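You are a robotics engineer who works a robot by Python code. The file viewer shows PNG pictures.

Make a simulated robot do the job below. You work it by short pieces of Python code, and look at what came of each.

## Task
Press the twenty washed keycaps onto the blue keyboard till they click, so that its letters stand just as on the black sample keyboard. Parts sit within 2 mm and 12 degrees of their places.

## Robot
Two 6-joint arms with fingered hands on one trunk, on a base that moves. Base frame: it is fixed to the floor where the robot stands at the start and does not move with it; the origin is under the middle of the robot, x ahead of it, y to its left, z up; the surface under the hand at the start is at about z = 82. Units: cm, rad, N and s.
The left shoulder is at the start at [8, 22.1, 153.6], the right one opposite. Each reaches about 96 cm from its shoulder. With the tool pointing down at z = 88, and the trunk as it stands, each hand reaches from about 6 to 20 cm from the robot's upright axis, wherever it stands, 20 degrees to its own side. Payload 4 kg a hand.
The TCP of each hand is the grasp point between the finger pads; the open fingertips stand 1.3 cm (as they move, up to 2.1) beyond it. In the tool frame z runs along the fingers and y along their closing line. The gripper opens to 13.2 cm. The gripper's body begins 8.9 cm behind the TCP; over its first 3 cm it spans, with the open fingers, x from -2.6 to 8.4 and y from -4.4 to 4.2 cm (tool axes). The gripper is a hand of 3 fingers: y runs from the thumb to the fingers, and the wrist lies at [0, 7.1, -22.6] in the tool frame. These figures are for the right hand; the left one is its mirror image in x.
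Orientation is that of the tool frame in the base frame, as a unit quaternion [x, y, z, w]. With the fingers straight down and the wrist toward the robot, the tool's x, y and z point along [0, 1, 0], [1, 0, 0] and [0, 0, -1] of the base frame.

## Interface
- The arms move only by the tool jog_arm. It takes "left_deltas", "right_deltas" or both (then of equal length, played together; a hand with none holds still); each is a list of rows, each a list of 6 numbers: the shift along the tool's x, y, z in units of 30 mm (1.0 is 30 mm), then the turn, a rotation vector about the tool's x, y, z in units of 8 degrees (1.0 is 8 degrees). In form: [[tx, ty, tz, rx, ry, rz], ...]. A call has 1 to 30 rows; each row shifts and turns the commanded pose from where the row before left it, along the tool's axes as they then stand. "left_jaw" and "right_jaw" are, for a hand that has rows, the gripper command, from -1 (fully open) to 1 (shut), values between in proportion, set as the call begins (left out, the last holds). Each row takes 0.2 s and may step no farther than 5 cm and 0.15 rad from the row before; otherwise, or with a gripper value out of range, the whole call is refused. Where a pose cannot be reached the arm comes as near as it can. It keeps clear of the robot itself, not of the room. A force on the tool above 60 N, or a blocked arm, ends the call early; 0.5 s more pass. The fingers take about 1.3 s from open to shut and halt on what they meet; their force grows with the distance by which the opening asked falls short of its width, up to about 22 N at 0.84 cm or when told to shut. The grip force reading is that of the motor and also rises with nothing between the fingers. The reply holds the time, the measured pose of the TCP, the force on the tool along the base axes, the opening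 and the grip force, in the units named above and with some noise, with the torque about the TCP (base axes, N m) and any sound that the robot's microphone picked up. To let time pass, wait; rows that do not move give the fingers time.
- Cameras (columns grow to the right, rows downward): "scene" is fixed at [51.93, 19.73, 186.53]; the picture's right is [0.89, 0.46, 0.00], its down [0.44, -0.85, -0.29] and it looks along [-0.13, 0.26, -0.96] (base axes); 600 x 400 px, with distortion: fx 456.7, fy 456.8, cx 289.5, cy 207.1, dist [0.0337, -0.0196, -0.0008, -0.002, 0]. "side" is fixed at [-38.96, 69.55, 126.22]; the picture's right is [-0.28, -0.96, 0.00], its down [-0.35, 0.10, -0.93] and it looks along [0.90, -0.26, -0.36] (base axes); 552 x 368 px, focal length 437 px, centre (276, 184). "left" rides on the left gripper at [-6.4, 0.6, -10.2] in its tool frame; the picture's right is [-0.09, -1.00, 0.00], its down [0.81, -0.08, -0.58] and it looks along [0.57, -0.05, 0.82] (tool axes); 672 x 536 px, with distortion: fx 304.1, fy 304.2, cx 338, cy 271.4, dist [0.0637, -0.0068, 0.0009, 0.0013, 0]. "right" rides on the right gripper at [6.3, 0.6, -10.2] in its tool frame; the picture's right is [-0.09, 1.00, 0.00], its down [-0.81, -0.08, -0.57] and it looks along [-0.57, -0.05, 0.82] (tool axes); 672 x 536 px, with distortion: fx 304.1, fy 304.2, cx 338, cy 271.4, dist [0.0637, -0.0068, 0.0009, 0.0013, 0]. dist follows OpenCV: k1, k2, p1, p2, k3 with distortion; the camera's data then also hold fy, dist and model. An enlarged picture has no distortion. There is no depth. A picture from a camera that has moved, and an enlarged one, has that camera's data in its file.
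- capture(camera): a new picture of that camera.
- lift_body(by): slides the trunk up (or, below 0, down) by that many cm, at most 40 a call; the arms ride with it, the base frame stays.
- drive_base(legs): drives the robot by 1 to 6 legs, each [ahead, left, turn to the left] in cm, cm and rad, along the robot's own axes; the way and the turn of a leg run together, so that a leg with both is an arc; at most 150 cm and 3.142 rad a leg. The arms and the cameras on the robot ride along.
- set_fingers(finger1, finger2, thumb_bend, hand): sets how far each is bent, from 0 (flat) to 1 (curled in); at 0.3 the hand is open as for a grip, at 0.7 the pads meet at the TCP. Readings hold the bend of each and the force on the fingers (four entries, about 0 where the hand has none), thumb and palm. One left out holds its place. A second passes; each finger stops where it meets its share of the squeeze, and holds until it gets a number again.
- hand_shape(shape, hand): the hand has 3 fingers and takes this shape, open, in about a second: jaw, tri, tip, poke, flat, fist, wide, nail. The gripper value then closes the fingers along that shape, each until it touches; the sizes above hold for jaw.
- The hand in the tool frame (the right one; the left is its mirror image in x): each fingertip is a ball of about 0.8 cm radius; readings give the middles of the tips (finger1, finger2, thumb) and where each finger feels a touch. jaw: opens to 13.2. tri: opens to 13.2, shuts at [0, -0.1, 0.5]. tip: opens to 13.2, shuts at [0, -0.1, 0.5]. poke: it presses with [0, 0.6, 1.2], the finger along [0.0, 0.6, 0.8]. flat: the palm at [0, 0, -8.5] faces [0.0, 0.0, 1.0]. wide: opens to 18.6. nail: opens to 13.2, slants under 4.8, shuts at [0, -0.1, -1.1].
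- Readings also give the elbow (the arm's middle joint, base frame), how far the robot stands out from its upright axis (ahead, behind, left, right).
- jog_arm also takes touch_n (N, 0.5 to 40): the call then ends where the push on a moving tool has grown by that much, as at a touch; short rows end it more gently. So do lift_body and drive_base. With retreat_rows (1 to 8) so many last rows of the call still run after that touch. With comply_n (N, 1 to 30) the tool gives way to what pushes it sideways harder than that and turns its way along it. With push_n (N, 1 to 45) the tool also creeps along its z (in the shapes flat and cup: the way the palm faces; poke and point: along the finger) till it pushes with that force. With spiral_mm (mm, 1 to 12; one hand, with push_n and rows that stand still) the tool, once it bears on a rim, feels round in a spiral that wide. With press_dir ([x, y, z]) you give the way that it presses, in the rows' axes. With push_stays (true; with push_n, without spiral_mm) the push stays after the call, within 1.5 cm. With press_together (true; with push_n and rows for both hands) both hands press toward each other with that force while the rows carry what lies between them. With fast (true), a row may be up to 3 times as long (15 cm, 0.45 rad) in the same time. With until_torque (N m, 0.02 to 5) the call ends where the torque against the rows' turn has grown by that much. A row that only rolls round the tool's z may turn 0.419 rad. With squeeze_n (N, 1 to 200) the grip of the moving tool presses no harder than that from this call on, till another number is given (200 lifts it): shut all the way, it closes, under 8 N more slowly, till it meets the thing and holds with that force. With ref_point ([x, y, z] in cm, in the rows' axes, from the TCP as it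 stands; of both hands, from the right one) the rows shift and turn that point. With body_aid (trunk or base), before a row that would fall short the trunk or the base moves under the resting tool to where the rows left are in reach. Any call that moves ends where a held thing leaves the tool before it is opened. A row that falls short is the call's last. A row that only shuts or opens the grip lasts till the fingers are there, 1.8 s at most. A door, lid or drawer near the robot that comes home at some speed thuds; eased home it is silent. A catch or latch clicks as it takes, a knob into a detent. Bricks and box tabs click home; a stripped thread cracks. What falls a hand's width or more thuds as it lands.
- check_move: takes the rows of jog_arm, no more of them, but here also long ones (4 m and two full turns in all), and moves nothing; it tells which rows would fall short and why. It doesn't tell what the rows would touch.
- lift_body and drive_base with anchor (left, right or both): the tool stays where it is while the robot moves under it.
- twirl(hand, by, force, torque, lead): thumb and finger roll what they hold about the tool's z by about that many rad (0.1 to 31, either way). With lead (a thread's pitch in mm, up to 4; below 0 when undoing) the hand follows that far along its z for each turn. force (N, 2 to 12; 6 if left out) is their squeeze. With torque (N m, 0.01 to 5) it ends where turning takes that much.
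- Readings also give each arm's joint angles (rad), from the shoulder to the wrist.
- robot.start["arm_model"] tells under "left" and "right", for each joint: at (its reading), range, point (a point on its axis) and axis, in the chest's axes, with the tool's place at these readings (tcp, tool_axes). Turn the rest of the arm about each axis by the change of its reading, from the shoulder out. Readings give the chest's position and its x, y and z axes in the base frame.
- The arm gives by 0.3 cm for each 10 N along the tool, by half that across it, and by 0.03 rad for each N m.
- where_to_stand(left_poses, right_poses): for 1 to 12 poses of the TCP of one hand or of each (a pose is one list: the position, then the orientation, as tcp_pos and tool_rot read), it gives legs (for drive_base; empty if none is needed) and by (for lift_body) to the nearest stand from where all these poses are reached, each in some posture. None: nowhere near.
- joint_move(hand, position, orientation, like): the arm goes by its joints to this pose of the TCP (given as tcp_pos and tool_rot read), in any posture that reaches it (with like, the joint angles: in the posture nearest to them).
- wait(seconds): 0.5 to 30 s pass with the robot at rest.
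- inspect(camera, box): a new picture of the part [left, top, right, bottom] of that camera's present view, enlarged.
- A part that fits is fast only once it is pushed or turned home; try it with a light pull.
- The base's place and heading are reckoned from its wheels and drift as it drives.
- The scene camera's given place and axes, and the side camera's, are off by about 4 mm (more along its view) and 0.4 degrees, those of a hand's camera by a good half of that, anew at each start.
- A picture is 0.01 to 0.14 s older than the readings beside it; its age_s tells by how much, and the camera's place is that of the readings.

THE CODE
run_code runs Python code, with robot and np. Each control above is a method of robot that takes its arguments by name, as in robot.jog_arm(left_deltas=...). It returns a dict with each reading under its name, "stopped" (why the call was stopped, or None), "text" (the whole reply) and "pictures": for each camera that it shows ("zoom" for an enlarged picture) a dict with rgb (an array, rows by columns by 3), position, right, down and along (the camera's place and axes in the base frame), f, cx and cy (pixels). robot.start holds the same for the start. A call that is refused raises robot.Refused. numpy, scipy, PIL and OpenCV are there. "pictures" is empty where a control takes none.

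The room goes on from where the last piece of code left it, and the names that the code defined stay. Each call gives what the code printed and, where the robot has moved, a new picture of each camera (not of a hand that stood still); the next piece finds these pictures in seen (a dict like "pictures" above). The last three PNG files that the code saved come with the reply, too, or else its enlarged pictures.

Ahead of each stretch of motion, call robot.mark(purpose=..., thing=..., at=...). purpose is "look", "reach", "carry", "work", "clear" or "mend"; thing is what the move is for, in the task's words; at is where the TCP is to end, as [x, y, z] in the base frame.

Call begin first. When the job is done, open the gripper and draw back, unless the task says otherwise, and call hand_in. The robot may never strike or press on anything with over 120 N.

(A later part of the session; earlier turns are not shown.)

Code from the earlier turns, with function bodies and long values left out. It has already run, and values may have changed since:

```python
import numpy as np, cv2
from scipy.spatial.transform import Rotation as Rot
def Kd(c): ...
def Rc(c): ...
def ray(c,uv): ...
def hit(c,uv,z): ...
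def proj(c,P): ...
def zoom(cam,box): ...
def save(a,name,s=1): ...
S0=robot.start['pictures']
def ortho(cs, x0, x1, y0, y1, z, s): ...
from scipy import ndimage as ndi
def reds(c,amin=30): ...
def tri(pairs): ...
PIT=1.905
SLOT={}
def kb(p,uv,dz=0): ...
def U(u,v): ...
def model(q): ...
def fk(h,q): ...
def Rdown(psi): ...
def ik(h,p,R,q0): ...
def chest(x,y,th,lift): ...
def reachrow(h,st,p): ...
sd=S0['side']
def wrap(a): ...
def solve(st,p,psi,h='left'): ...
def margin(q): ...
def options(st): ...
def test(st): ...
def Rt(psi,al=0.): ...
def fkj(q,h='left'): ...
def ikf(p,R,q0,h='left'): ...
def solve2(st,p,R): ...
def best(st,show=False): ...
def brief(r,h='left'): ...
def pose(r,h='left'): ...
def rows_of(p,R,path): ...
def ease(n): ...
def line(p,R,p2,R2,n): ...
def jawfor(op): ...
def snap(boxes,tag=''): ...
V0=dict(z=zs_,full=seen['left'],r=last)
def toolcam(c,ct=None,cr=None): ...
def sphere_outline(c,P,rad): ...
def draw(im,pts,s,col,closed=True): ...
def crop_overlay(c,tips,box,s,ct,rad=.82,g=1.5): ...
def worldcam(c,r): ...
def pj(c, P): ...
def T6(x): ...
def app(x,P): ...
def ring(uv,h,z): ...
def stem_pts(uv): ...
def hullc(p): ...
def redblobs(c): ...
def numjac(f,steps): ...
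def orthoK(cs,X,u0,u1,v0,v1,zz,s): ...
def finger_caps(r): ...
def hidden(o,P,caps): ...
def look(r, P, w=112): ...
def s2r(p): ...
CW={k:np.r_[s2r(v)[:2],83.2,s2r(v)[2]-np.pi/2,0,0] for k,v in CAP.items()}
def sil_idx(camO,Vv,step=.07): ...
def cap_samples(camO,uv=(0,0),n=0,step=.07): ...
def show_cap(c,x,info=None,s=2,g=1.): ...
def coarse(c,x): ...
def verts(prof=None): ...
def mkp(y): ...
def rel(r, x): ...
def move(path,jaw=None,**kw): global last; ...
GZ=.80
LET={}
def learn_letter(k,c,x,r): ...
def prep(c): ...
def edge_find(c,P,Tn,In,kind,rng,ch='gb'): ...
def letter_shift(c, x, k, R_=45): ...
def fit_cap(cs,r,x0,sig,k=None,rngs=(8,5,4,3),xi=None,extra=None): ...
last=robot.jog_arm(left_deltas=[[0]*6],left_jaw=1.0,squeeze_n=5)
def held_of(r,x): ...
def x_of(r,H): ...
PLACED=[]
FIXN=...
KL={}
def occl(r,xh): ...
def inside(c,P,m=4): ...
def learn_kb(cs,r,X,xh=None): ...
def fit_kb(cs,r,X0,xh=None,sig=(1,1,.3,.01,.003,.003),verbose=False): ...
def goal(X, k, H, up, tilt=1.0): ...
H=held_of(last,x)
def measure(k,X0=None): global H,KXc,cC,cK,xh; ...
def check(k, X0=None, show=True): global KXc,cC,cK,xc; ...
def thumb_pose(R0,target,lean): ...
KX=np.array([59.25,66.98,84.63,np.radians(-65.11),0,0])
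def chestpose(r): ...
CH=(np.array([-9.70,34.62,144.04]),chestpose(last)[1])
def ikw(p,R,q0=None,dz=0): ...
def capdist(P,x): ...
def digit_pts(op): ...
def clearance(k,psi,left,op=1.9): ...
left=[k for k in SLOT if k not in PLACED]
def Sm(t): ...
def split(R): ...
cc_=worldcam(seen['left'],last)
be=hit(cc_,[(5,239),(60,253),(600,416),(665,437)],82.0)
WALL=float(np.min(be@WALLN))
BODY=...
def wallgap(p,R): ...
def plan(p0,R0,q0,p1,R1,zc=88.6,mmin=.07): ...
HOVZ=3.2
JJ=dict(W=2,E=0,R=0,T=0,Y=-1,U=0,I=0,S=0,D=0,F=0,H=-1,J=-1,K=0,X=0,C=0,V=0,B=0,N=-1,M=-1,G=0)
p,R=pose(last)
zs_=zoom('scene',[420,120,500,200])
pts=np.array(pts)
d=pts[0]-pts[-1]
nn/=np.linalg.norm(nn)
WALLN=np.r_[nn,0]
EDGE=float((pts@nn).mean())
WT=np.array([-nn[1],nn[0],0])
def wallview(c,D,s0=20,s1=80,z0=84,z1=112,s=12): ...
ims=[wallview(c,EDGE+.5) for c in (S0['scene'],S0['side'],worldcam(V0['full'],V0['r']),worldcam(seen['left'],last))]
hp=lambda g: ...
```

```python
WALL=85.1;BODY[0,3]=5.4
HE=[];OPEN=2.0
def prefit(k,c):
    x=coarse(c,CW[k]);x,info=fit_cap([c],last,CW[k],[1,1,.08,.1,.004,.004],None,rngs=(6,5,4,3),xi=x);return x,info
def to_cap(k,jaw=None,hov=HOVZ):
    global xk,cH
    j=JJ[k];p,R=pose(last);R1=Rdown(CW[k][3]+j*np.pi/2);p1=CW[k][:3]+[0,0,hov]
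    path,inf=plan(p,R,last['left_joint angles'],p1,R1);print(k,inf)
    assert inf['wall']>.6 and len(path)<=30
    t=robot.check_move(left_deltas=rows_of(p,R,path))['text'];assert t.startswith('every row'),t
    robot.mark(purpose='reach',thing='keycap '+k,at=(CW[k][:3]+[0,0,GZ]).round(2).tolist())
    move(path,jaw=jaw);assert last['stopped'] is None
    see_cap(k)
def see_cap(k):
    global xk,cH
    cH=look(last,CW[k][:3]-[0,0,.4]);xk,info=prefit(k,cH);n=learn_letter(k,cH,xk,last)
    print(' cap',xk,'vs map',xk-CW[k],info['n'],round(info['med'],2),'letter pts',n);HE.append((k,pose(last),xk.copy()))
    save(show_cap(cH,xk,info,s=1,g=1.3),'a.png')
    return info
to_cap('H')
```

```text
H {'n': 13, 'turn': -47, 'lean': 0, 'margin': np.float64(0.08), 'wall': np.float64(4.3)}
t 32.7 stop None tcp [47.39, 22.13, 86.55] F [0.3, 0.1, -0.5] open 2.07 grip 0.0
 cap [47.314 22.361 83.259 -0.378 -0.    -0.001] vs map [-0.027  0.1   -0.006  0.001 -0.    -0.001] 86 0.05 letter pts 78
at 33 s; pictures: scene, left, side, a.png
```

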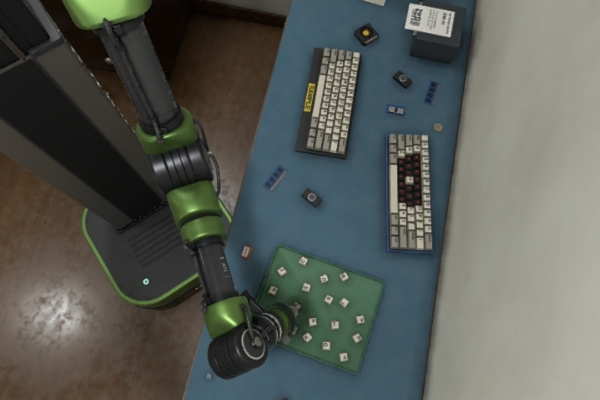

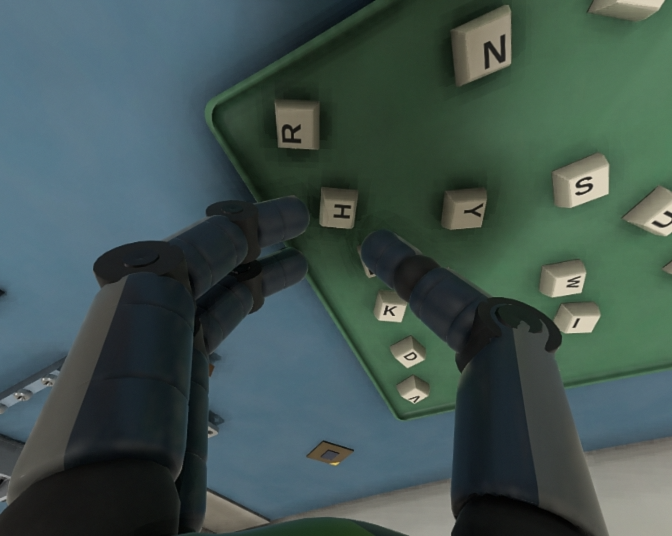

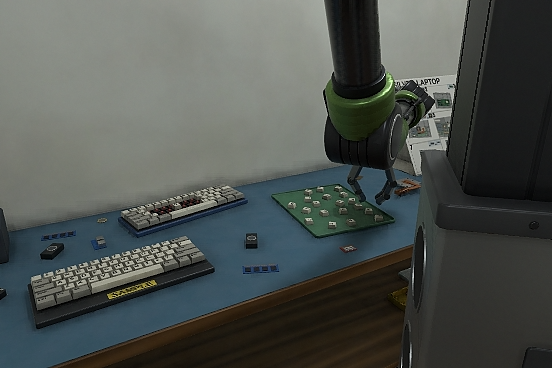

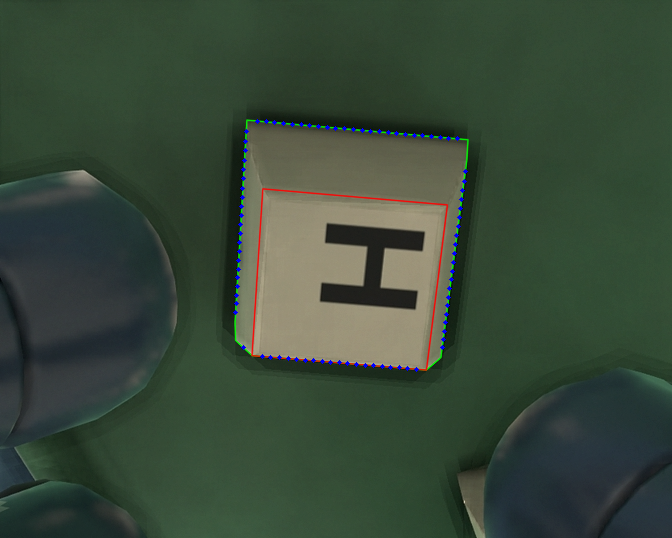

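```python
GRIP=np.array([.015,-.02,.80]);SQZ=4.5
def grab(k,jaw=None):
    global H,xh
    j=JJ[k];p,R=pose(last);R1=Rdown(xk[3]+j*np.pi/2);p1=xk[:3]-R1@GRIP
    path=[(np.r_[(p+(p1-p)*min(1,t*1.5))[:2],p[2]+(p1[2]-p[2])*t],RR) for (q,RR),t in zip(line(p,R,p1,R1,4),ease(4))]
    move(path,jaw=jaw,touch_n=4);assert last['stopped'] is None
    c=look(last,xk[:3]-[0,0,.4]);x,info=fit_cap([c],last,xk,[1,1,.1,.1,.005,.005],k);h=held_of(last,x);err=h[0]-GRIP
    print(' around',err,info['n'],round(info['med'],2));assert np.abs(err).max()<.3 and info['n']>50
    p,R=pose(last);d=np.where(np.abs(err)>[.05,.09,.04],err,0)
    move([(p+R@d,R)],jaw=1.0,squeeze_n=SQZ)
    c=look(last,x[:3]-[0,0,.4]);xh,info=fit_cap([c],last,x,[1,1,.1,.1,.05,.05],k);H=held_of(last,xh)
    print(' gripped',H[0],hang(k),info['n'],round(info['med'],2),last['left_finger forces'],last.get('left_touch'))
    save(show_cap(c,xh,info,s=1,g=1.3),'a.png')
    ff=last['left_finger forces'];assert min(ff[0],ff[1])>.5 and ff[4]>1.5 and np.abs(hang(k)).max()<7
def hang(k): return np.degrees(Rot.from_matrix(H[1]@Rdown(JJ[k]*np.pi/2)).as_rotvec())
def carry(k,up=1.6):
    p,R=pose(last);p1,R1=goal(KX,k,H,up)
    path,inf=plan(p,R,last['left_joint angles'],p1,R1,zc=88.8);print(k,inf)
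    assert inf['wall']>.6 and len(path)<=30
    t=robot.check_move(left_deltas=rows_of(p,R,path))['text'];assert t.startswith('every row'),t
    robot.mark(purpose='carry',thing='keycap '+k,at=goal(KX,k,H,.5)[0].round(2).tolist())
    move(path);assert last['stopped'] is None
    out=measure(k);save(show_cap(cC,xh,out[2],s=1,g=1.1),'b.png');return out
def measure(k,X0=None):
    global H,KXc,xh,cC,cK
    X0=KX if X0 is None else X0
    x0=x_of(last,H);cC=look(last,x0[:3]-[0,0,.4]);xh,info=fit_cap([cC],last,x0,[1,1,.1,.1,.05,.05],k);H=held_of(last,xh)
    cK=kb_looks(k,X0)
    KXc,ik_=fit_kb(cK,last,X0,xh)
    t,Rk=T6(KXc);foot=Rk.T@(app(xh,[0,0,-.8])[0]-t)-[*SLOT[k],-.8]
    ang=np.degrees(Rot.from_matrix(Rk.T@T6(xh)[1]).as_rotvec())
    print(' held',H[0],hang(k),info['n'],round(info['med'],2),'| kb',KXc[:3],np.degrees(KXc[3:]),ik_)
    print(' cap off slot (u,v,up)',foot,'ang',ang)
    return foot,ang,info
def kb_looks(k,X0):
    s0=app(X0,[*SLOT[k],0])[0];R=pose(last)[1]
    return [look(last,s0-R[:,0]*1.5,300)]+[look(last,s0+R[:,1]*a+R[:,0]*b,170) for a,b in ((-4,-1.5),(4,-1.5),(0,-2.),(0,2.5))]
grab('H')
```

```text
t 34.1 stop None tcp [47.3, 22.41, 84.1] F [0.1, -0.6, -0.2] open 2.07 grip 0.1
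 around [-0.01   0.015 -0.002] 154 0.09
t 35.7 stop None tcp [47.27, 22.41, 84.1] F [0.5, 0.5, 2.5] open 0.65 grip 4.6
 gripped [0.016 0.063 0.795] [-0.035 -0.23   0.184] 94 0.1 [2.2, 2.3, 0.0, 0.0, 5.5, 0.0] [[-0.73, 0.87, 0.79], [0.63, 0.95, 0.83], [0.03, -0.44, 0.68]]
at 36 s; pictures: scene, left, side, a.png
```

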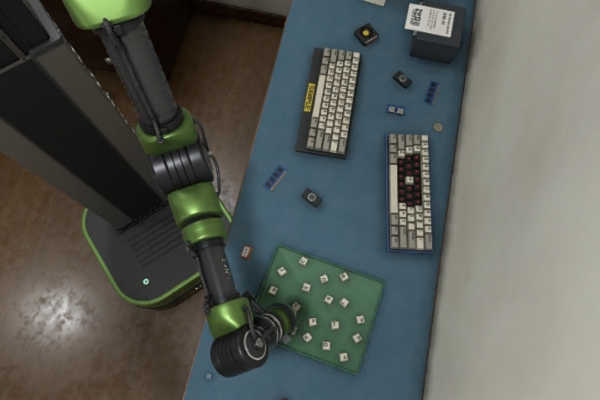

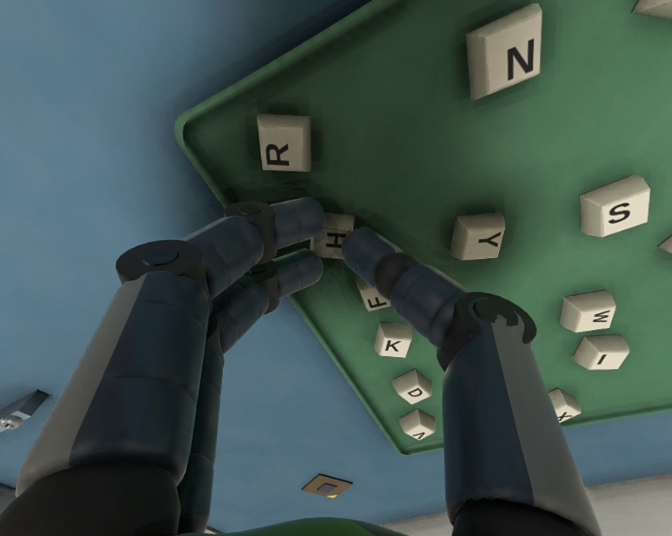

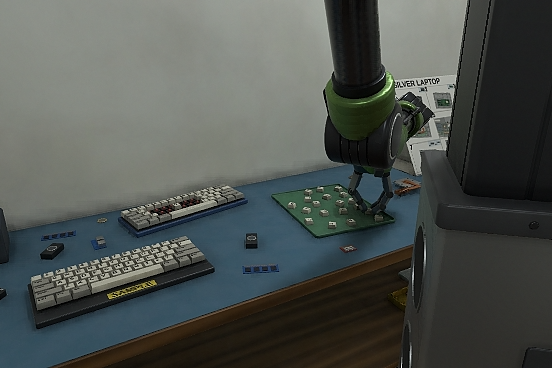

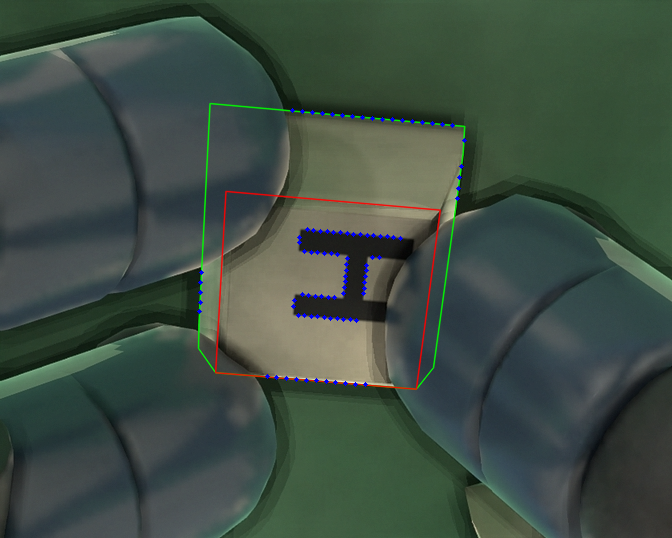

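```python
def learn_kb(cs,r,X,xh=None):
    fc=occl(r,xh);new=[]
    for nm,uv in FIXN.items():
        if nm in KL: continue
        P=app(X,[[uv[0]+a,uv[1]+b,0] for a in (-.62,-.2,.3) for b in (-.3,.2,.62)])
        for c in cs[::-1]:
            if inside(c,app(X,ring(uv,.65,0))).all() and not hidden(c['position'],P,fc).any():
                x=np.r_[app(X,[*uv,0])[0],X[3:]];learn_letter('_',c,x,r);a,b,d=LET.pop('_')
                m=(a[:,0]<.3)&(a[:,1]>-.3);KL[nm]=(a[m]+[*uv,0],b[m],d[m]);new.append(nm);break
    return new
foot,ang,info=carry('H');print(learn_kb(cK,last,KXc,xh))
```

```text
H {'n': 14, 'turn': -43, 'lean': 0, 'margin': np.float64(0.07), 'wall': np.float64(4.3)}
t 39.4 stop stopped in row 14 (left hand): the held thing left the tool; the commanded pose is now the measured one tcp [59.8, 65.46, 86.82] F [0.4, -0.6, 0.5] open 0.0 grip 4.1
   >> ['stopped in row 14 (left hand): the held thing left the tool; the commanded pose is now the measured one']
Traceback (most recent call last):
  File "code42", line 12, in <module>
    foot,ang,info=carry('H');print(learn_kb(cK,last,KXc,xh))
                  ~~~~~^^^^^
  File "code41", line 23, in carry
    move(path);assert last['stopped'] is None
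                      ^^^^^^^^^^^^^^^^^^^^^^^
AssertionError
at 39 s; pictures: scene, left, side
```

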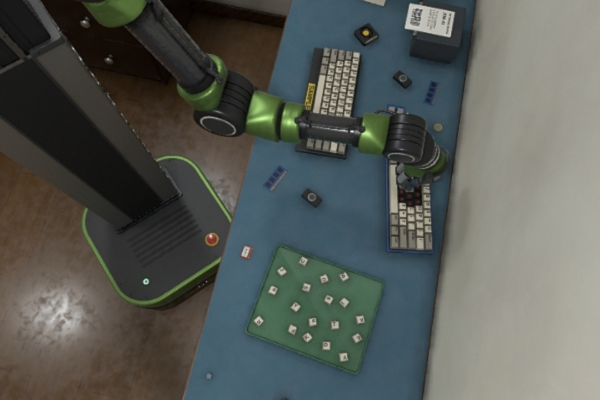

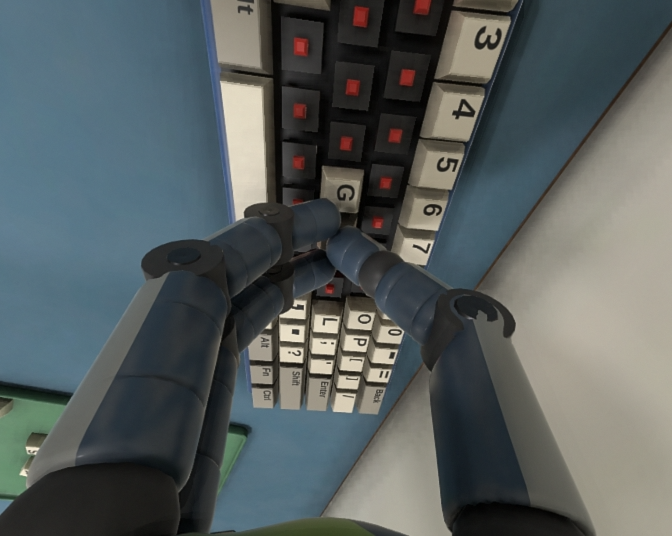

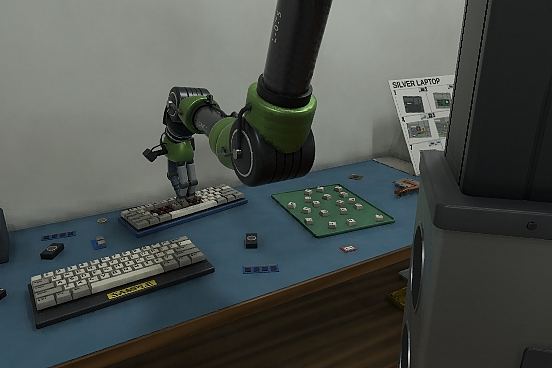

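```python
print(last['text'])
save(zoom('left',[280,170,400,300])['rgb'],'a.png',2)
save(zoom('side',[140,170,220,225])['rgb'],'b.png',2)
save(zoom('scene',[240,130,480,330])['rgb'],'c.png',2)
```

```text
clock: 39.4
left_tcp_pos: [59.8, 65.46, 86.82]
left_tool_rot: [0.846, -0.534, 0.004, 0.0]
left_contact_force: [0.4, -0.6, 0.5]
left_torque: [0.0, 0.04, 0.03]
left_opening: 0.0
left_grasp_force: 4.1
left_shape: tip
left_bend: [0.7, 0.7, 0.7]
left_finger forces: [0.0, 0.0, 0.1, 0.0, 0.0, 0.0]
left_fingertips: [[-1.16, 0.74, 0.49], [1.24, 0.6, 0.64], [-0.03, -0.56, 0.45]]
left_joint angles: [0.75, 0.244, 0.0, 1.463, -0.133, -1.016, -2.922]
left_elbow: [19.69, 53.72, 108.65]
right_tcp_pos: [39.77, -16.36, 93.31]
right_tool_rot: [0.958, 0.287, -0.001, -0.002]
right_contact_force: [-0.5, -0.2, 0.0]
right_torque: [0.03, 0.0, 0.0]
right_opening: 13.2
right_grasp_force: 0.0
right_shape: jaw
right_bend: [0.3, 0.3, 0.3]
right_finger forces: [0.1, 0.0, 0.1, 0.1, 0.0, 0.0]
right_fingertips: [[1.26, 7.35, 0.49], [-1.2, 7.42, 0.55], [0.0, -7.55, 0.35]]
right_joint angles: [0.047, 0.981, 0.0, 0.396, 0.314, -2.005, 0.49]
right_elbow: [15.03, -5.49, 126.59]
left joints allow a turn about the tool's z of: [0.0, -2.269]
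trunk travel left (down, up): [-69.4, 14.6]
robot x, y, heading: [-9.98, 34.58, -0.487]
stands out: [80.2, 29.0, 65.6, 30.3]
chest position: [-9.7, 34.71, 144.08]
chest axes: [[0.8817, -0.4718, -0.0031], [0.4718, 0.8817, -0.0008], [0.0031, -0.0007, 1.0]]
stopped in row 14 (left hand): the held thing left the tool; the commanded pose is now the measured one
at 40 s; pictures: a.png, b.png, c.png
```

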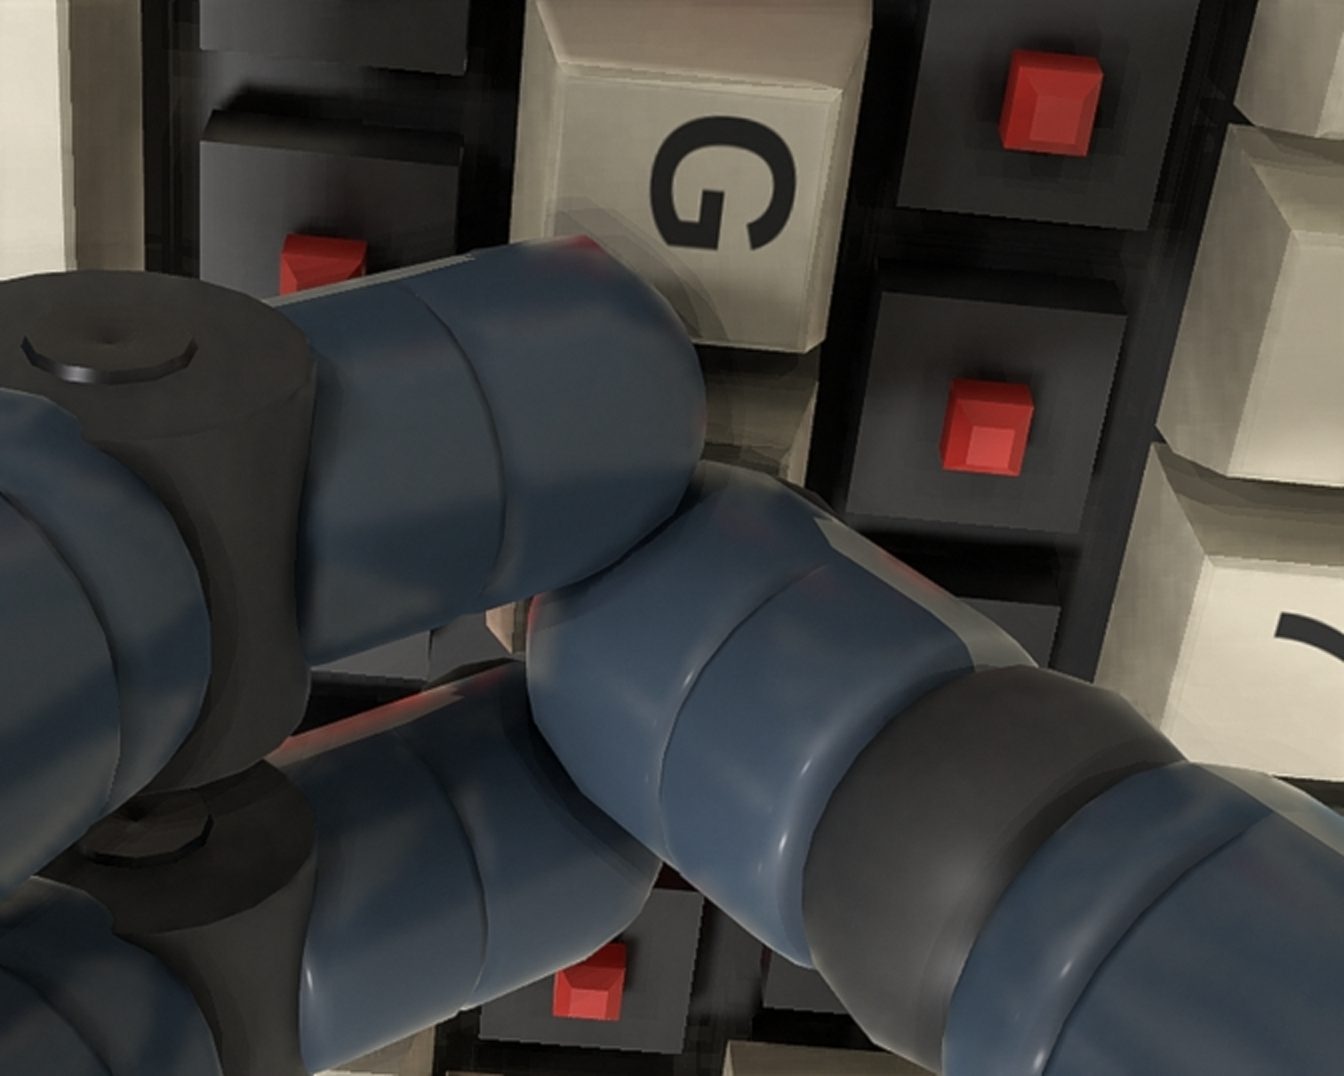

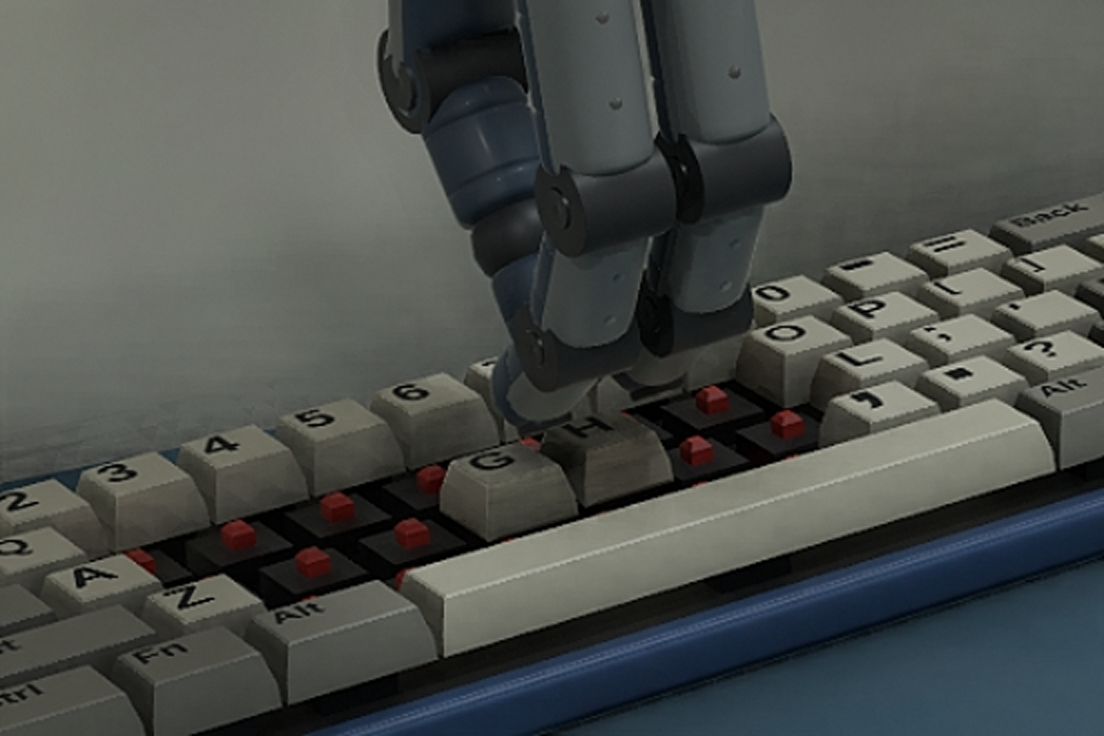

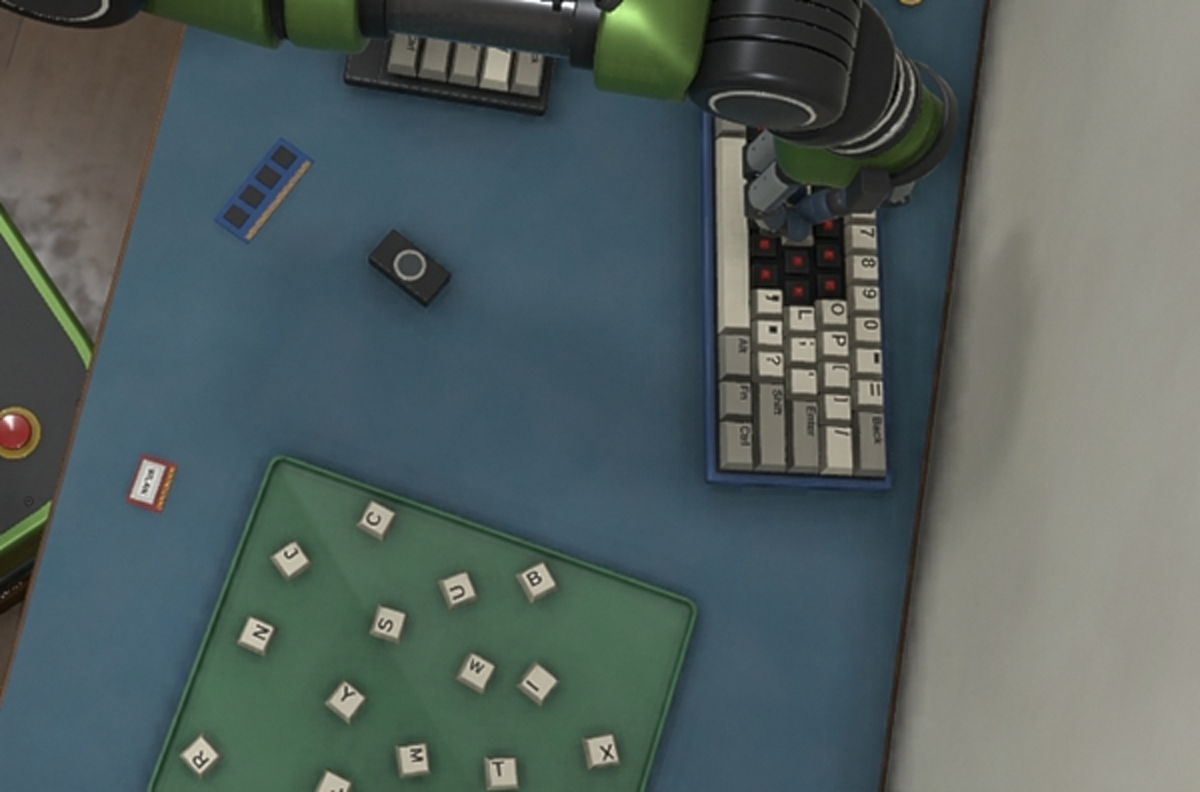

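```python
GRIP=np.array([.015,-.02,.68]);SQZ=3.5;GZ=.68
def check(k,X0=None,show='c.png',up=.1):
    global KXc,cC,cK,xc
    X0=KXc if X0 is None else X0
    s0=app(X0,[*SLOT[k],0])[0];cK=kb_looks(k,X0)
    x0=np.r_[s0+[0,0,up],X0[3],0,0];KXc,ik_=fit_kb(cK,last,X0,x0)
    x0=np.r_[app(KXc,[*SLOT[k],up])[0],KXc[3:]];cC=look(last,x0[:3]-[0,0,.3])
    xc,info=fit_cap([cC],last,x0,[.3,.3,.3,.2,.2,.2],k,rngs=(8,6,4,3),extra=not_behind(k))
    t,Rk=T6(KXc);top=Rk.T@(xc[:3]-t)-[*SLOT[k],0];ang=np.degrees(Rot.from_matrix(Rk.T@T6(xc)[1]).as_rotvec())
    print(' kb',KXc[:3],np.degrees(KXc[3:]),ik_);print(' cap',k,'top off (u,v,up)',top,'ang',ang,info['n'],round(info['med'],2),info['ls'])
    if show: save(show_cap(cC,xc,info,s=1,g=1.1),show)
    return top,ang
def occupied(k):
    # (u,v,extra half width) of seated caps
    o=[(*uv,0) for uv in FIXN.values()]+[(*SLOT[j],0) for j in PLACED if j!=k]
    return np.array(o+[(*U(6.875,-4),2.625*PIT),(*U(3.125,-4),.125*PIT)])
def not_behind(k,X=None):
    def f(c,Pw,kd):
        t,Rk=T6(KXc if X is None else X);Q=(Pw-t)@Rk;o=Rk.T@(c['position']-t);ok=np.ones(len(Q),bool);O=occupied(k)
        for zz,hw in ((.03,.76),(-.25,.83),(-.55,.9)):
            s=(zz-Q[:,2])/(o[2]-Q[:,2]);xy=Q[:,:2]+(o[:2]-Q[:,:2])*s[:,None]
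            d=np.abs(xy[:,None]-O[None,:,:2]);ok&=~((s>0)&((d[...,0]<hw+O[:,2])&(d[...,1]<hw)).any(1))
        return ok
    return f
p,R=pose(last)
robot.mark(purpose='mend',thing='keycap H',at=p.round(2).tolist())
move([(p,R)],jaw=jawfor(OPEN),squeeze_n=200)
check('H',KX);print(learn_kb(cK,last,KXc,xc))
```

```text
t 41.7 stop None tcp [59.77, 65.35, 86.88] F [0.2, -0.3, -0.5] open 2.18 grip 0.0
 kb [59.377 66.83  84.571] [-65.264   0.017   0.195] {'used': ',.6Gcfikrtv', 'med': 0.22, 'n': 481}
 cap H top off (u,v,up) [0.004 0.027 0.122] ang [-0.195  0.611  0.996] 135 0.1 0.7
['4', '5', '0', 'O', 'L']
at 42 s; pictures: scene, left, side, c.png
```

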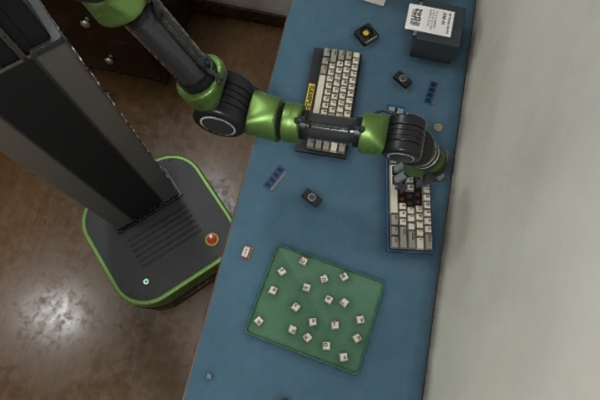

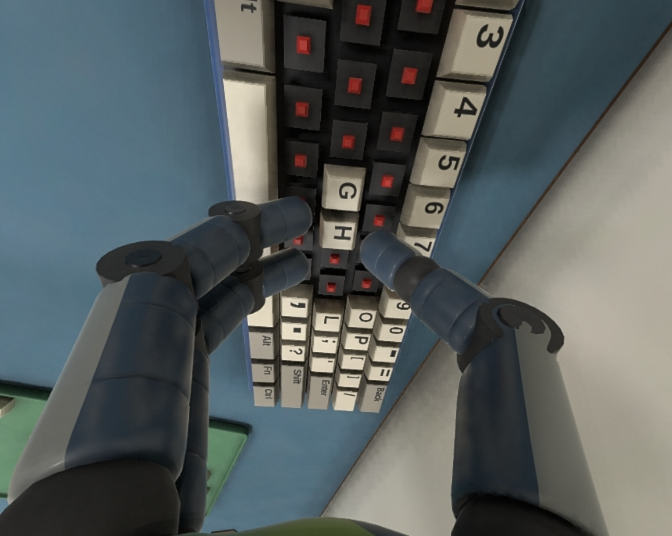

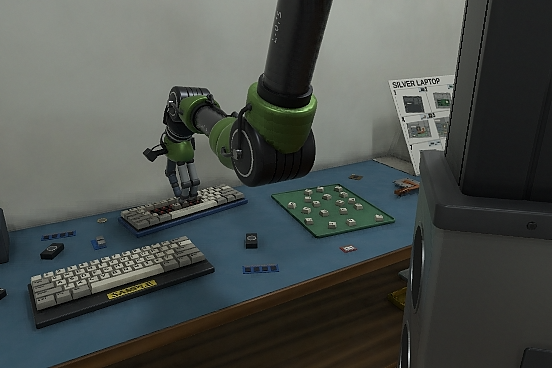

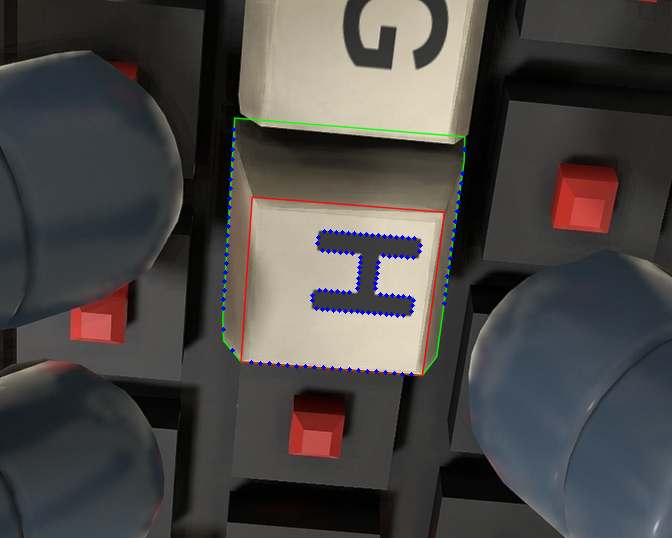

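```python
THB=np.array([0,-1.93,.38]);SNAP={'G':True}
def press(k,force=13):
    p,R=pose(last);top=app(KXc,[*SLOT[k],0])[0];R0=Rdown(KXc[3]+JJ[k]*np.pi/2)
    p1,R1=thumb_pose(R0,top+[0,0,1.62],10)
    path=line(p,R,p1,R1,3)+[(p1-[0,0,dz],R1) for dz in (.3,.55,.75,.92,1.07,1.2,1.32,1.44,1.56,1.68)]
    t=robot.check_move(left_deltas=rows_of(p,R,path))['text'];assert t.startswith('every row'),t
    assert min(wallgap(*x) for x in path)>.5
    robot.mark(purpose='work',thing='keycap '+k,at=(p1-[0,0,.5]).round(2).tolist())
    move(path,touch_n=force,squeeze_n=200);SNAP[k]='snap' in last['text'] or 'click' in last['text']
    top,ang=check(k,up=0,show='d.png')
    ok=SNAP[k] and abs(top[2])<.08
    print(' pressed',k,SNAP[k],last['left_finger forces'],last.get('left_touch'))
    if ok:
        PLACED.append(k);KL[k]=(LET[k][0]+[*SLOT[k],0],LET[k][1],LET[k][2]);print(' learnt',learn_kb(cK,last,KXc))
    return ok
print(press('H'))
```

```text
t 44.6 stop stopped in row 12 (left hand): the force on the tool changed by as much as was asked; the commanded pose now lies on the row's line, as far along as the tool got tcp [58.57, 64.28, 86.5] F [-1.4, 0.3, 4.8] open 1.99 grip 0.1
   >> ['heard: snap', "stopped in row 12 (left hand): the force on the tool changed by as much as was asked; the commanded pose now lies on the row's line, as far along as the tool got"]
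 kb [59.316 66.76  84.613] [-65.218  -0.247   0.248] {'used': ',.0456GLObcfknrtvy', 'med': 0.17, 'n': 786}
 cap H top off (u,v,up) [-0.021  0.024  0.016] ang [-0.444  1.145  1.022] 33 0.05 0.2343663
 pressed H True [0.0, 0.0, 0.0, 0.0, 4.7, 0.1] [None, None, [-0.01, -2.0, 1.52]]
 learnt []
True
at 45 s; pictures: scene, left, side, d.png
```

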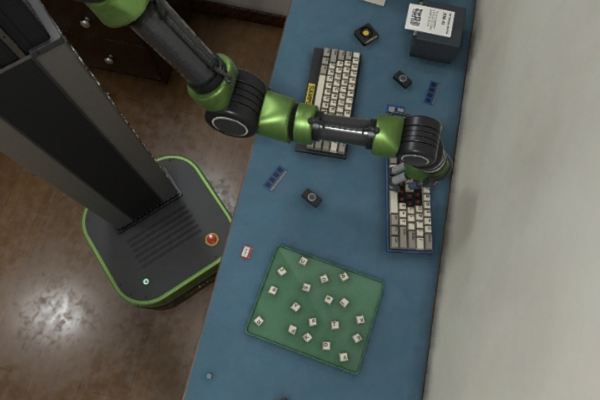

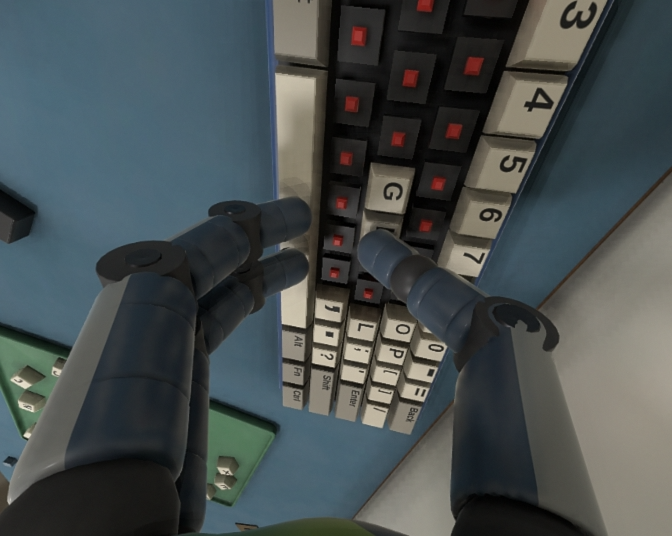

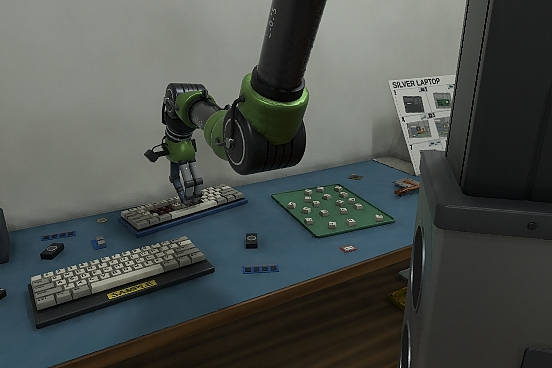

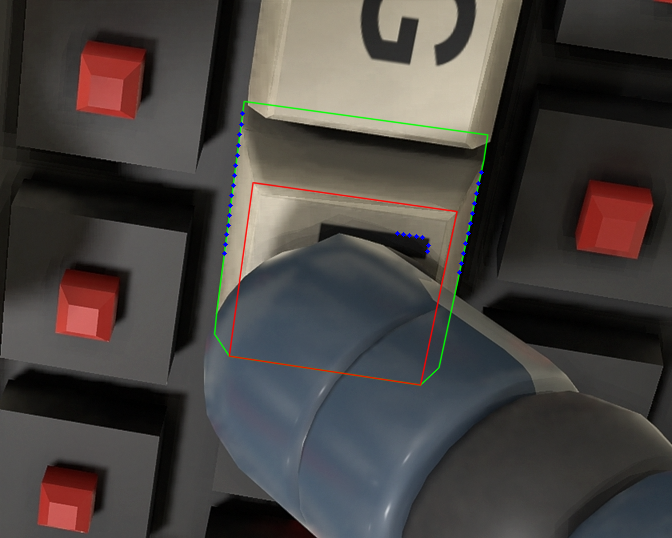

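```python
to_cap('J');grab('J')
p,R=pose(last);robot.mark(purpose='carry',thing='keycap J',at=goal(KX,'J',H,.5)[0].round(2).tolist())
move([(p+[0,0,dz],R) for dz in (.5,1.4,2.4)])
x0=x_of(last,H);c=look(last,x0[:3]-[0,0,.4]);xh,info=fit_cap([c],last,x0,[1,1,.1,.1,.05,.05],'J');H=held_of(last,xh)
print(' lifted',H[0],hang('J'),last['left_finger forces'],last.get('left_touch'),last['left_fingertips'])
save(show_cap(c,xh,info,s=1,g=1.3),'b.png')
u,v=proj(sd,xh[:3])[0];save(zoom('side',[u-30,v-25,u+30,v+15])['rgb'],'c.png',2)
```

```text
J {'n': 11, 'turn': 39, 'lean': 0, 'margin': np.float64(0.05), 'wall': np.float64(5.6)}
t 47.7 stop None tcp [42.51, 33.74, 86.48] F [0.4, -0.6, 0.0] open 2.1 grip 0.1
 cap [42.584 33.884 83.272 -0.461 -0.    -0.   ] vs map [-0.081  0.236  0.007 -0.007 -0.    -0.   ] 86 0.05 letter pts 53
t 49.2 stop None tcp [42.68, 33.79, 83.9] F [0.7, 0.7, 0.1] open 2.1 grip 0.2
 around [-0.089  0.079 -0.056] 129 0.07
t 50.0 stop None tcp [42.61, 33.95, 84.07] F [-0.1, -1.4, 0.9] open 0.78 grip 3.3
 gripped [ 0.014 -0.021  0.695] [-0.022 -0.433  3.021] 85 0.04 [0.8, 1.2, 0.1, 0.0, 1.7, 0.0] [[-0.76, 0.86, 0.8], [0.69, 0.89, 0.74], [-0.01, -0.62, 0.71]]
t 51.1 stop None tcp [42.7, 33.83, 86.27] F [0.3, 0.8, 0.6] open 1.04 grip 3.0
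 lifted [-0.016  0.057  0.661] [ 3.838 -0.965  5.43 ] [1.8, 0.9, 0.0, 0.1, 2.4, 0.0] [[-0.84, 0.74, 0.73], [0.56, 0.88, 0.68], [-0.11, -0.59, 0.57]] [[-1.28, 1.33, 0.52], [1.16, 1.12, 0.53], [-0.02, -1.31, 0.44]]
at 51 s; pictures: scene, left, side, a.png, b.png, c.png
```

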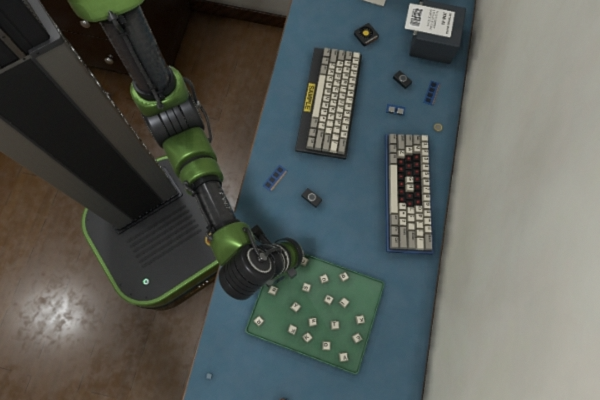

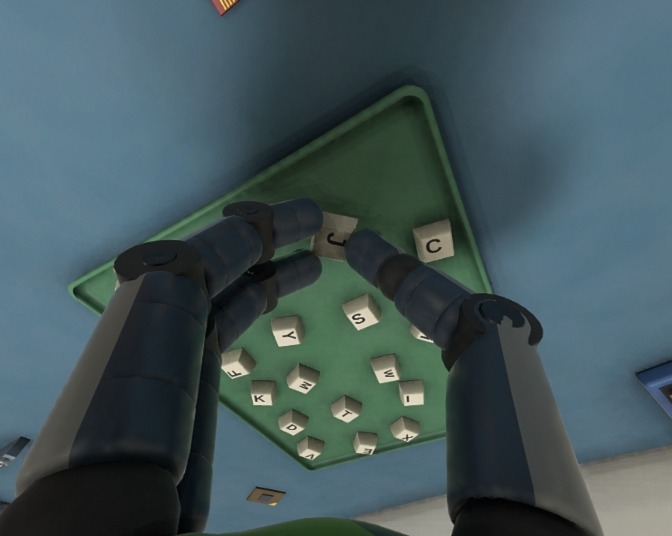

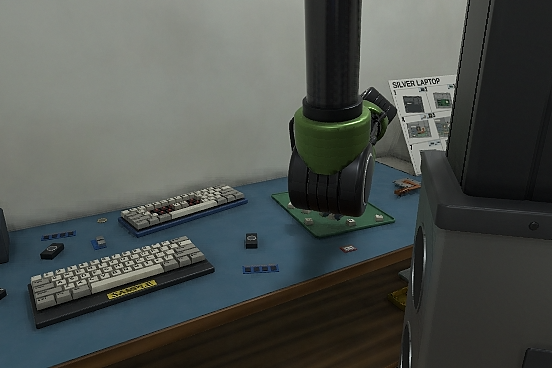

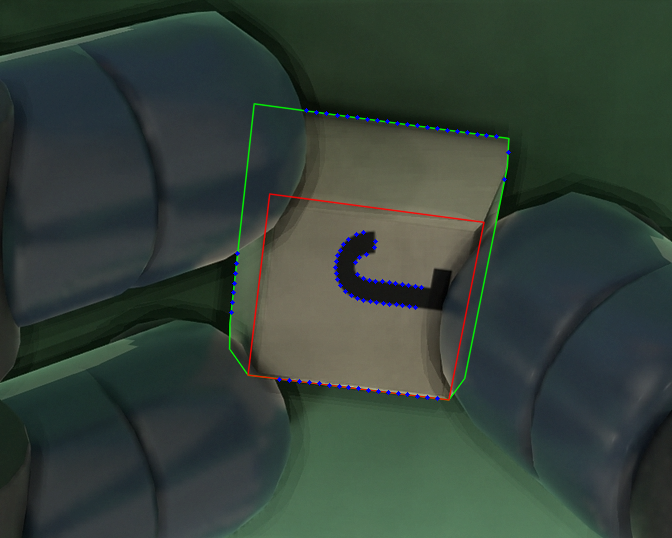

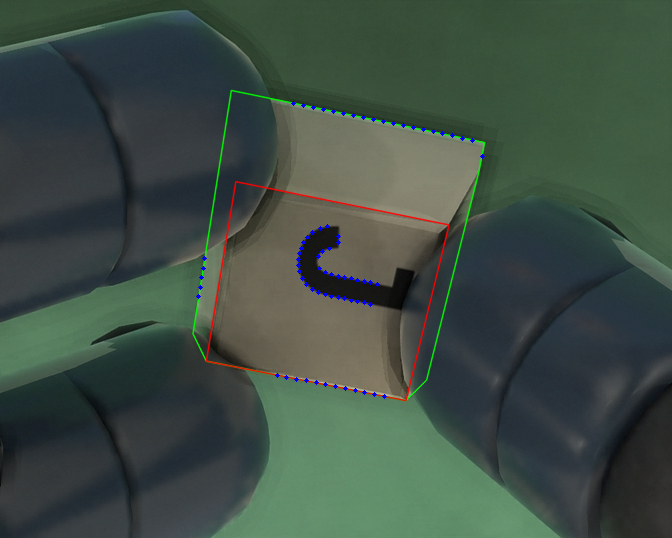

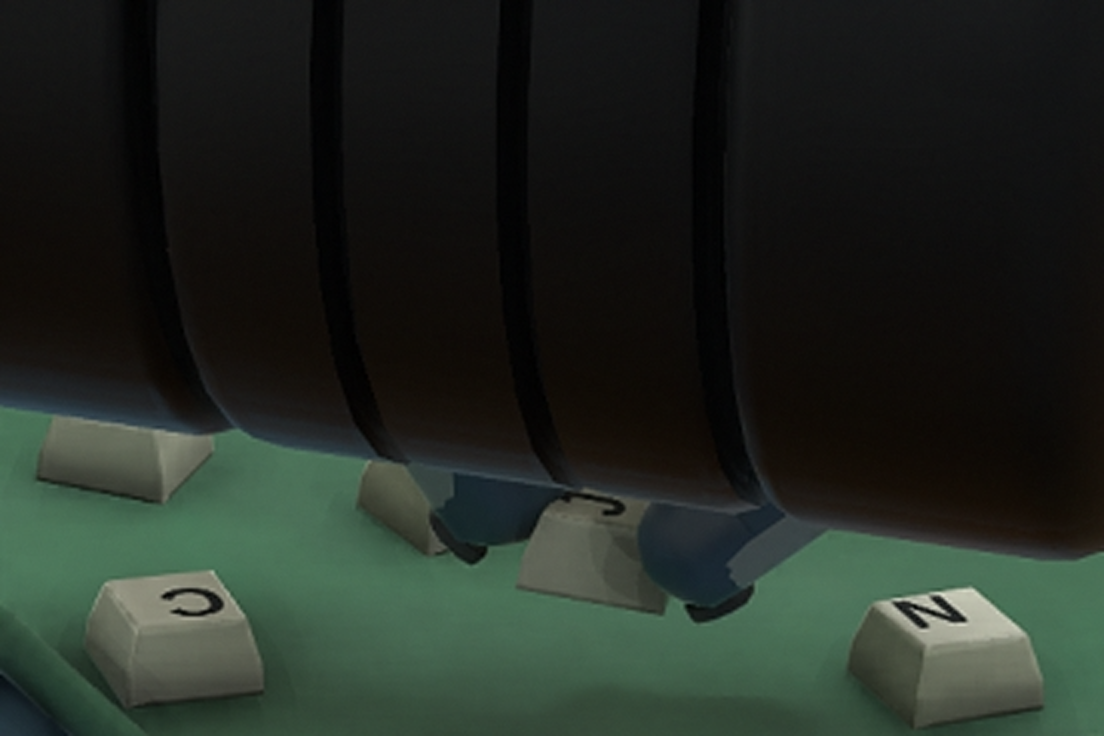

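```python
def digits_now(r):
    P=[];Rr=[]
    for i,c in enumerate(np.array(r['left_fingertips'],float)):
        sg,sl,rad,nz=(1,.8,.8,.98) if i<2 else (-1,.6,.85,1.1)
        c=np.array([(-1.18,1.18,0)[i],c[1],(.51,.51,.39)[i]]);u=np.array([0,sg*np.sin(sl),-np.cos(sl)])
        for dy in (0,.25,.5):      # also on the way out, as the grip opens
            for s_ in (0,.4,.8): P.append(c+u*s_+[0,sg*dy,0]);Rr.append(rad)
            for dx in (-.42,0,.42): P.append(c+[dx,sg*(.08+dy),nz]);Rr.append(.07)
    return np.array(P),np.array(Rr)
def kb_gap(k,X,p,R,PR):
    t,Rk=T6(np.r_[X[:4],0,0]);Q=(PR[0]@R.T+p-t)@Rk;best=9
    for u,v,ex in occupied(k):
        zz=np.clip(Q[:,2],-.95,0);hw=np.interp(zz,[-.95,-.557,0],[.897,.872,.715])
        dx=np.abs(Q[:,:2]-[u,v])-np.c_[hw+ex,hw];dxy=np.linalg.norm(np.maximum(dx,0),axis=1)+np.minimum(dx.max(1),0)
        d=np.where(Q[:,2]>0,np.hypot(np.maximum(dxy,0),Q[:,2]),np.where(dxy<0,np.maximum(dxy,Q[:,2]),dxy))-PR[1];best=min(best,d.min())
    return min(best,(Q[:,2]-PR[1]).min()+.6)
def release_height(k):
    PR=digits_now(last)
    for up in np.arange(.24,1.3,.02):
        if kb_gap(k,KXc,*goal(KXc,k,H,up),PR)>.03: return up
    return 1.3
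foot,ang,info=carry('J');print(release_height('J'),last['left_finger forces'],last.get('left_touch'))
```

```text
J {'n': 11, 'turn': -34, 'lean': 0, 'margin': np.float64(0.19), 'wall': np.float64(3.8)}
t 54.3 stop None tcp [60.85, 63.68, 86.78] F [0.5, -0.1, -0.5] open 1.07 grip 4.0
 held [0.003 0.052 0.656] [ 3.203 -2.604  6.143] 72 0.05 | kb [59.289 66.859 84.536] [-65.114  -0.501   0.574] {'used': '56?GHLObtvy', 'med': 0.2, 'n': 905}
 cap off slot (u,v,up) [-0.261 -0.029  1.563] ang [-1.656  1.957 -0.904]
0.44000000000000017 [2.2, 0.9, 0.0, 0.0, 2.8, 0.0] [[-0.73, 0.77, 0.7], [0.63, 0.96, 0.8], [-0.04, -0.59, 0.64]]
at 54 s; pictures: scene, left, side, b.png
```

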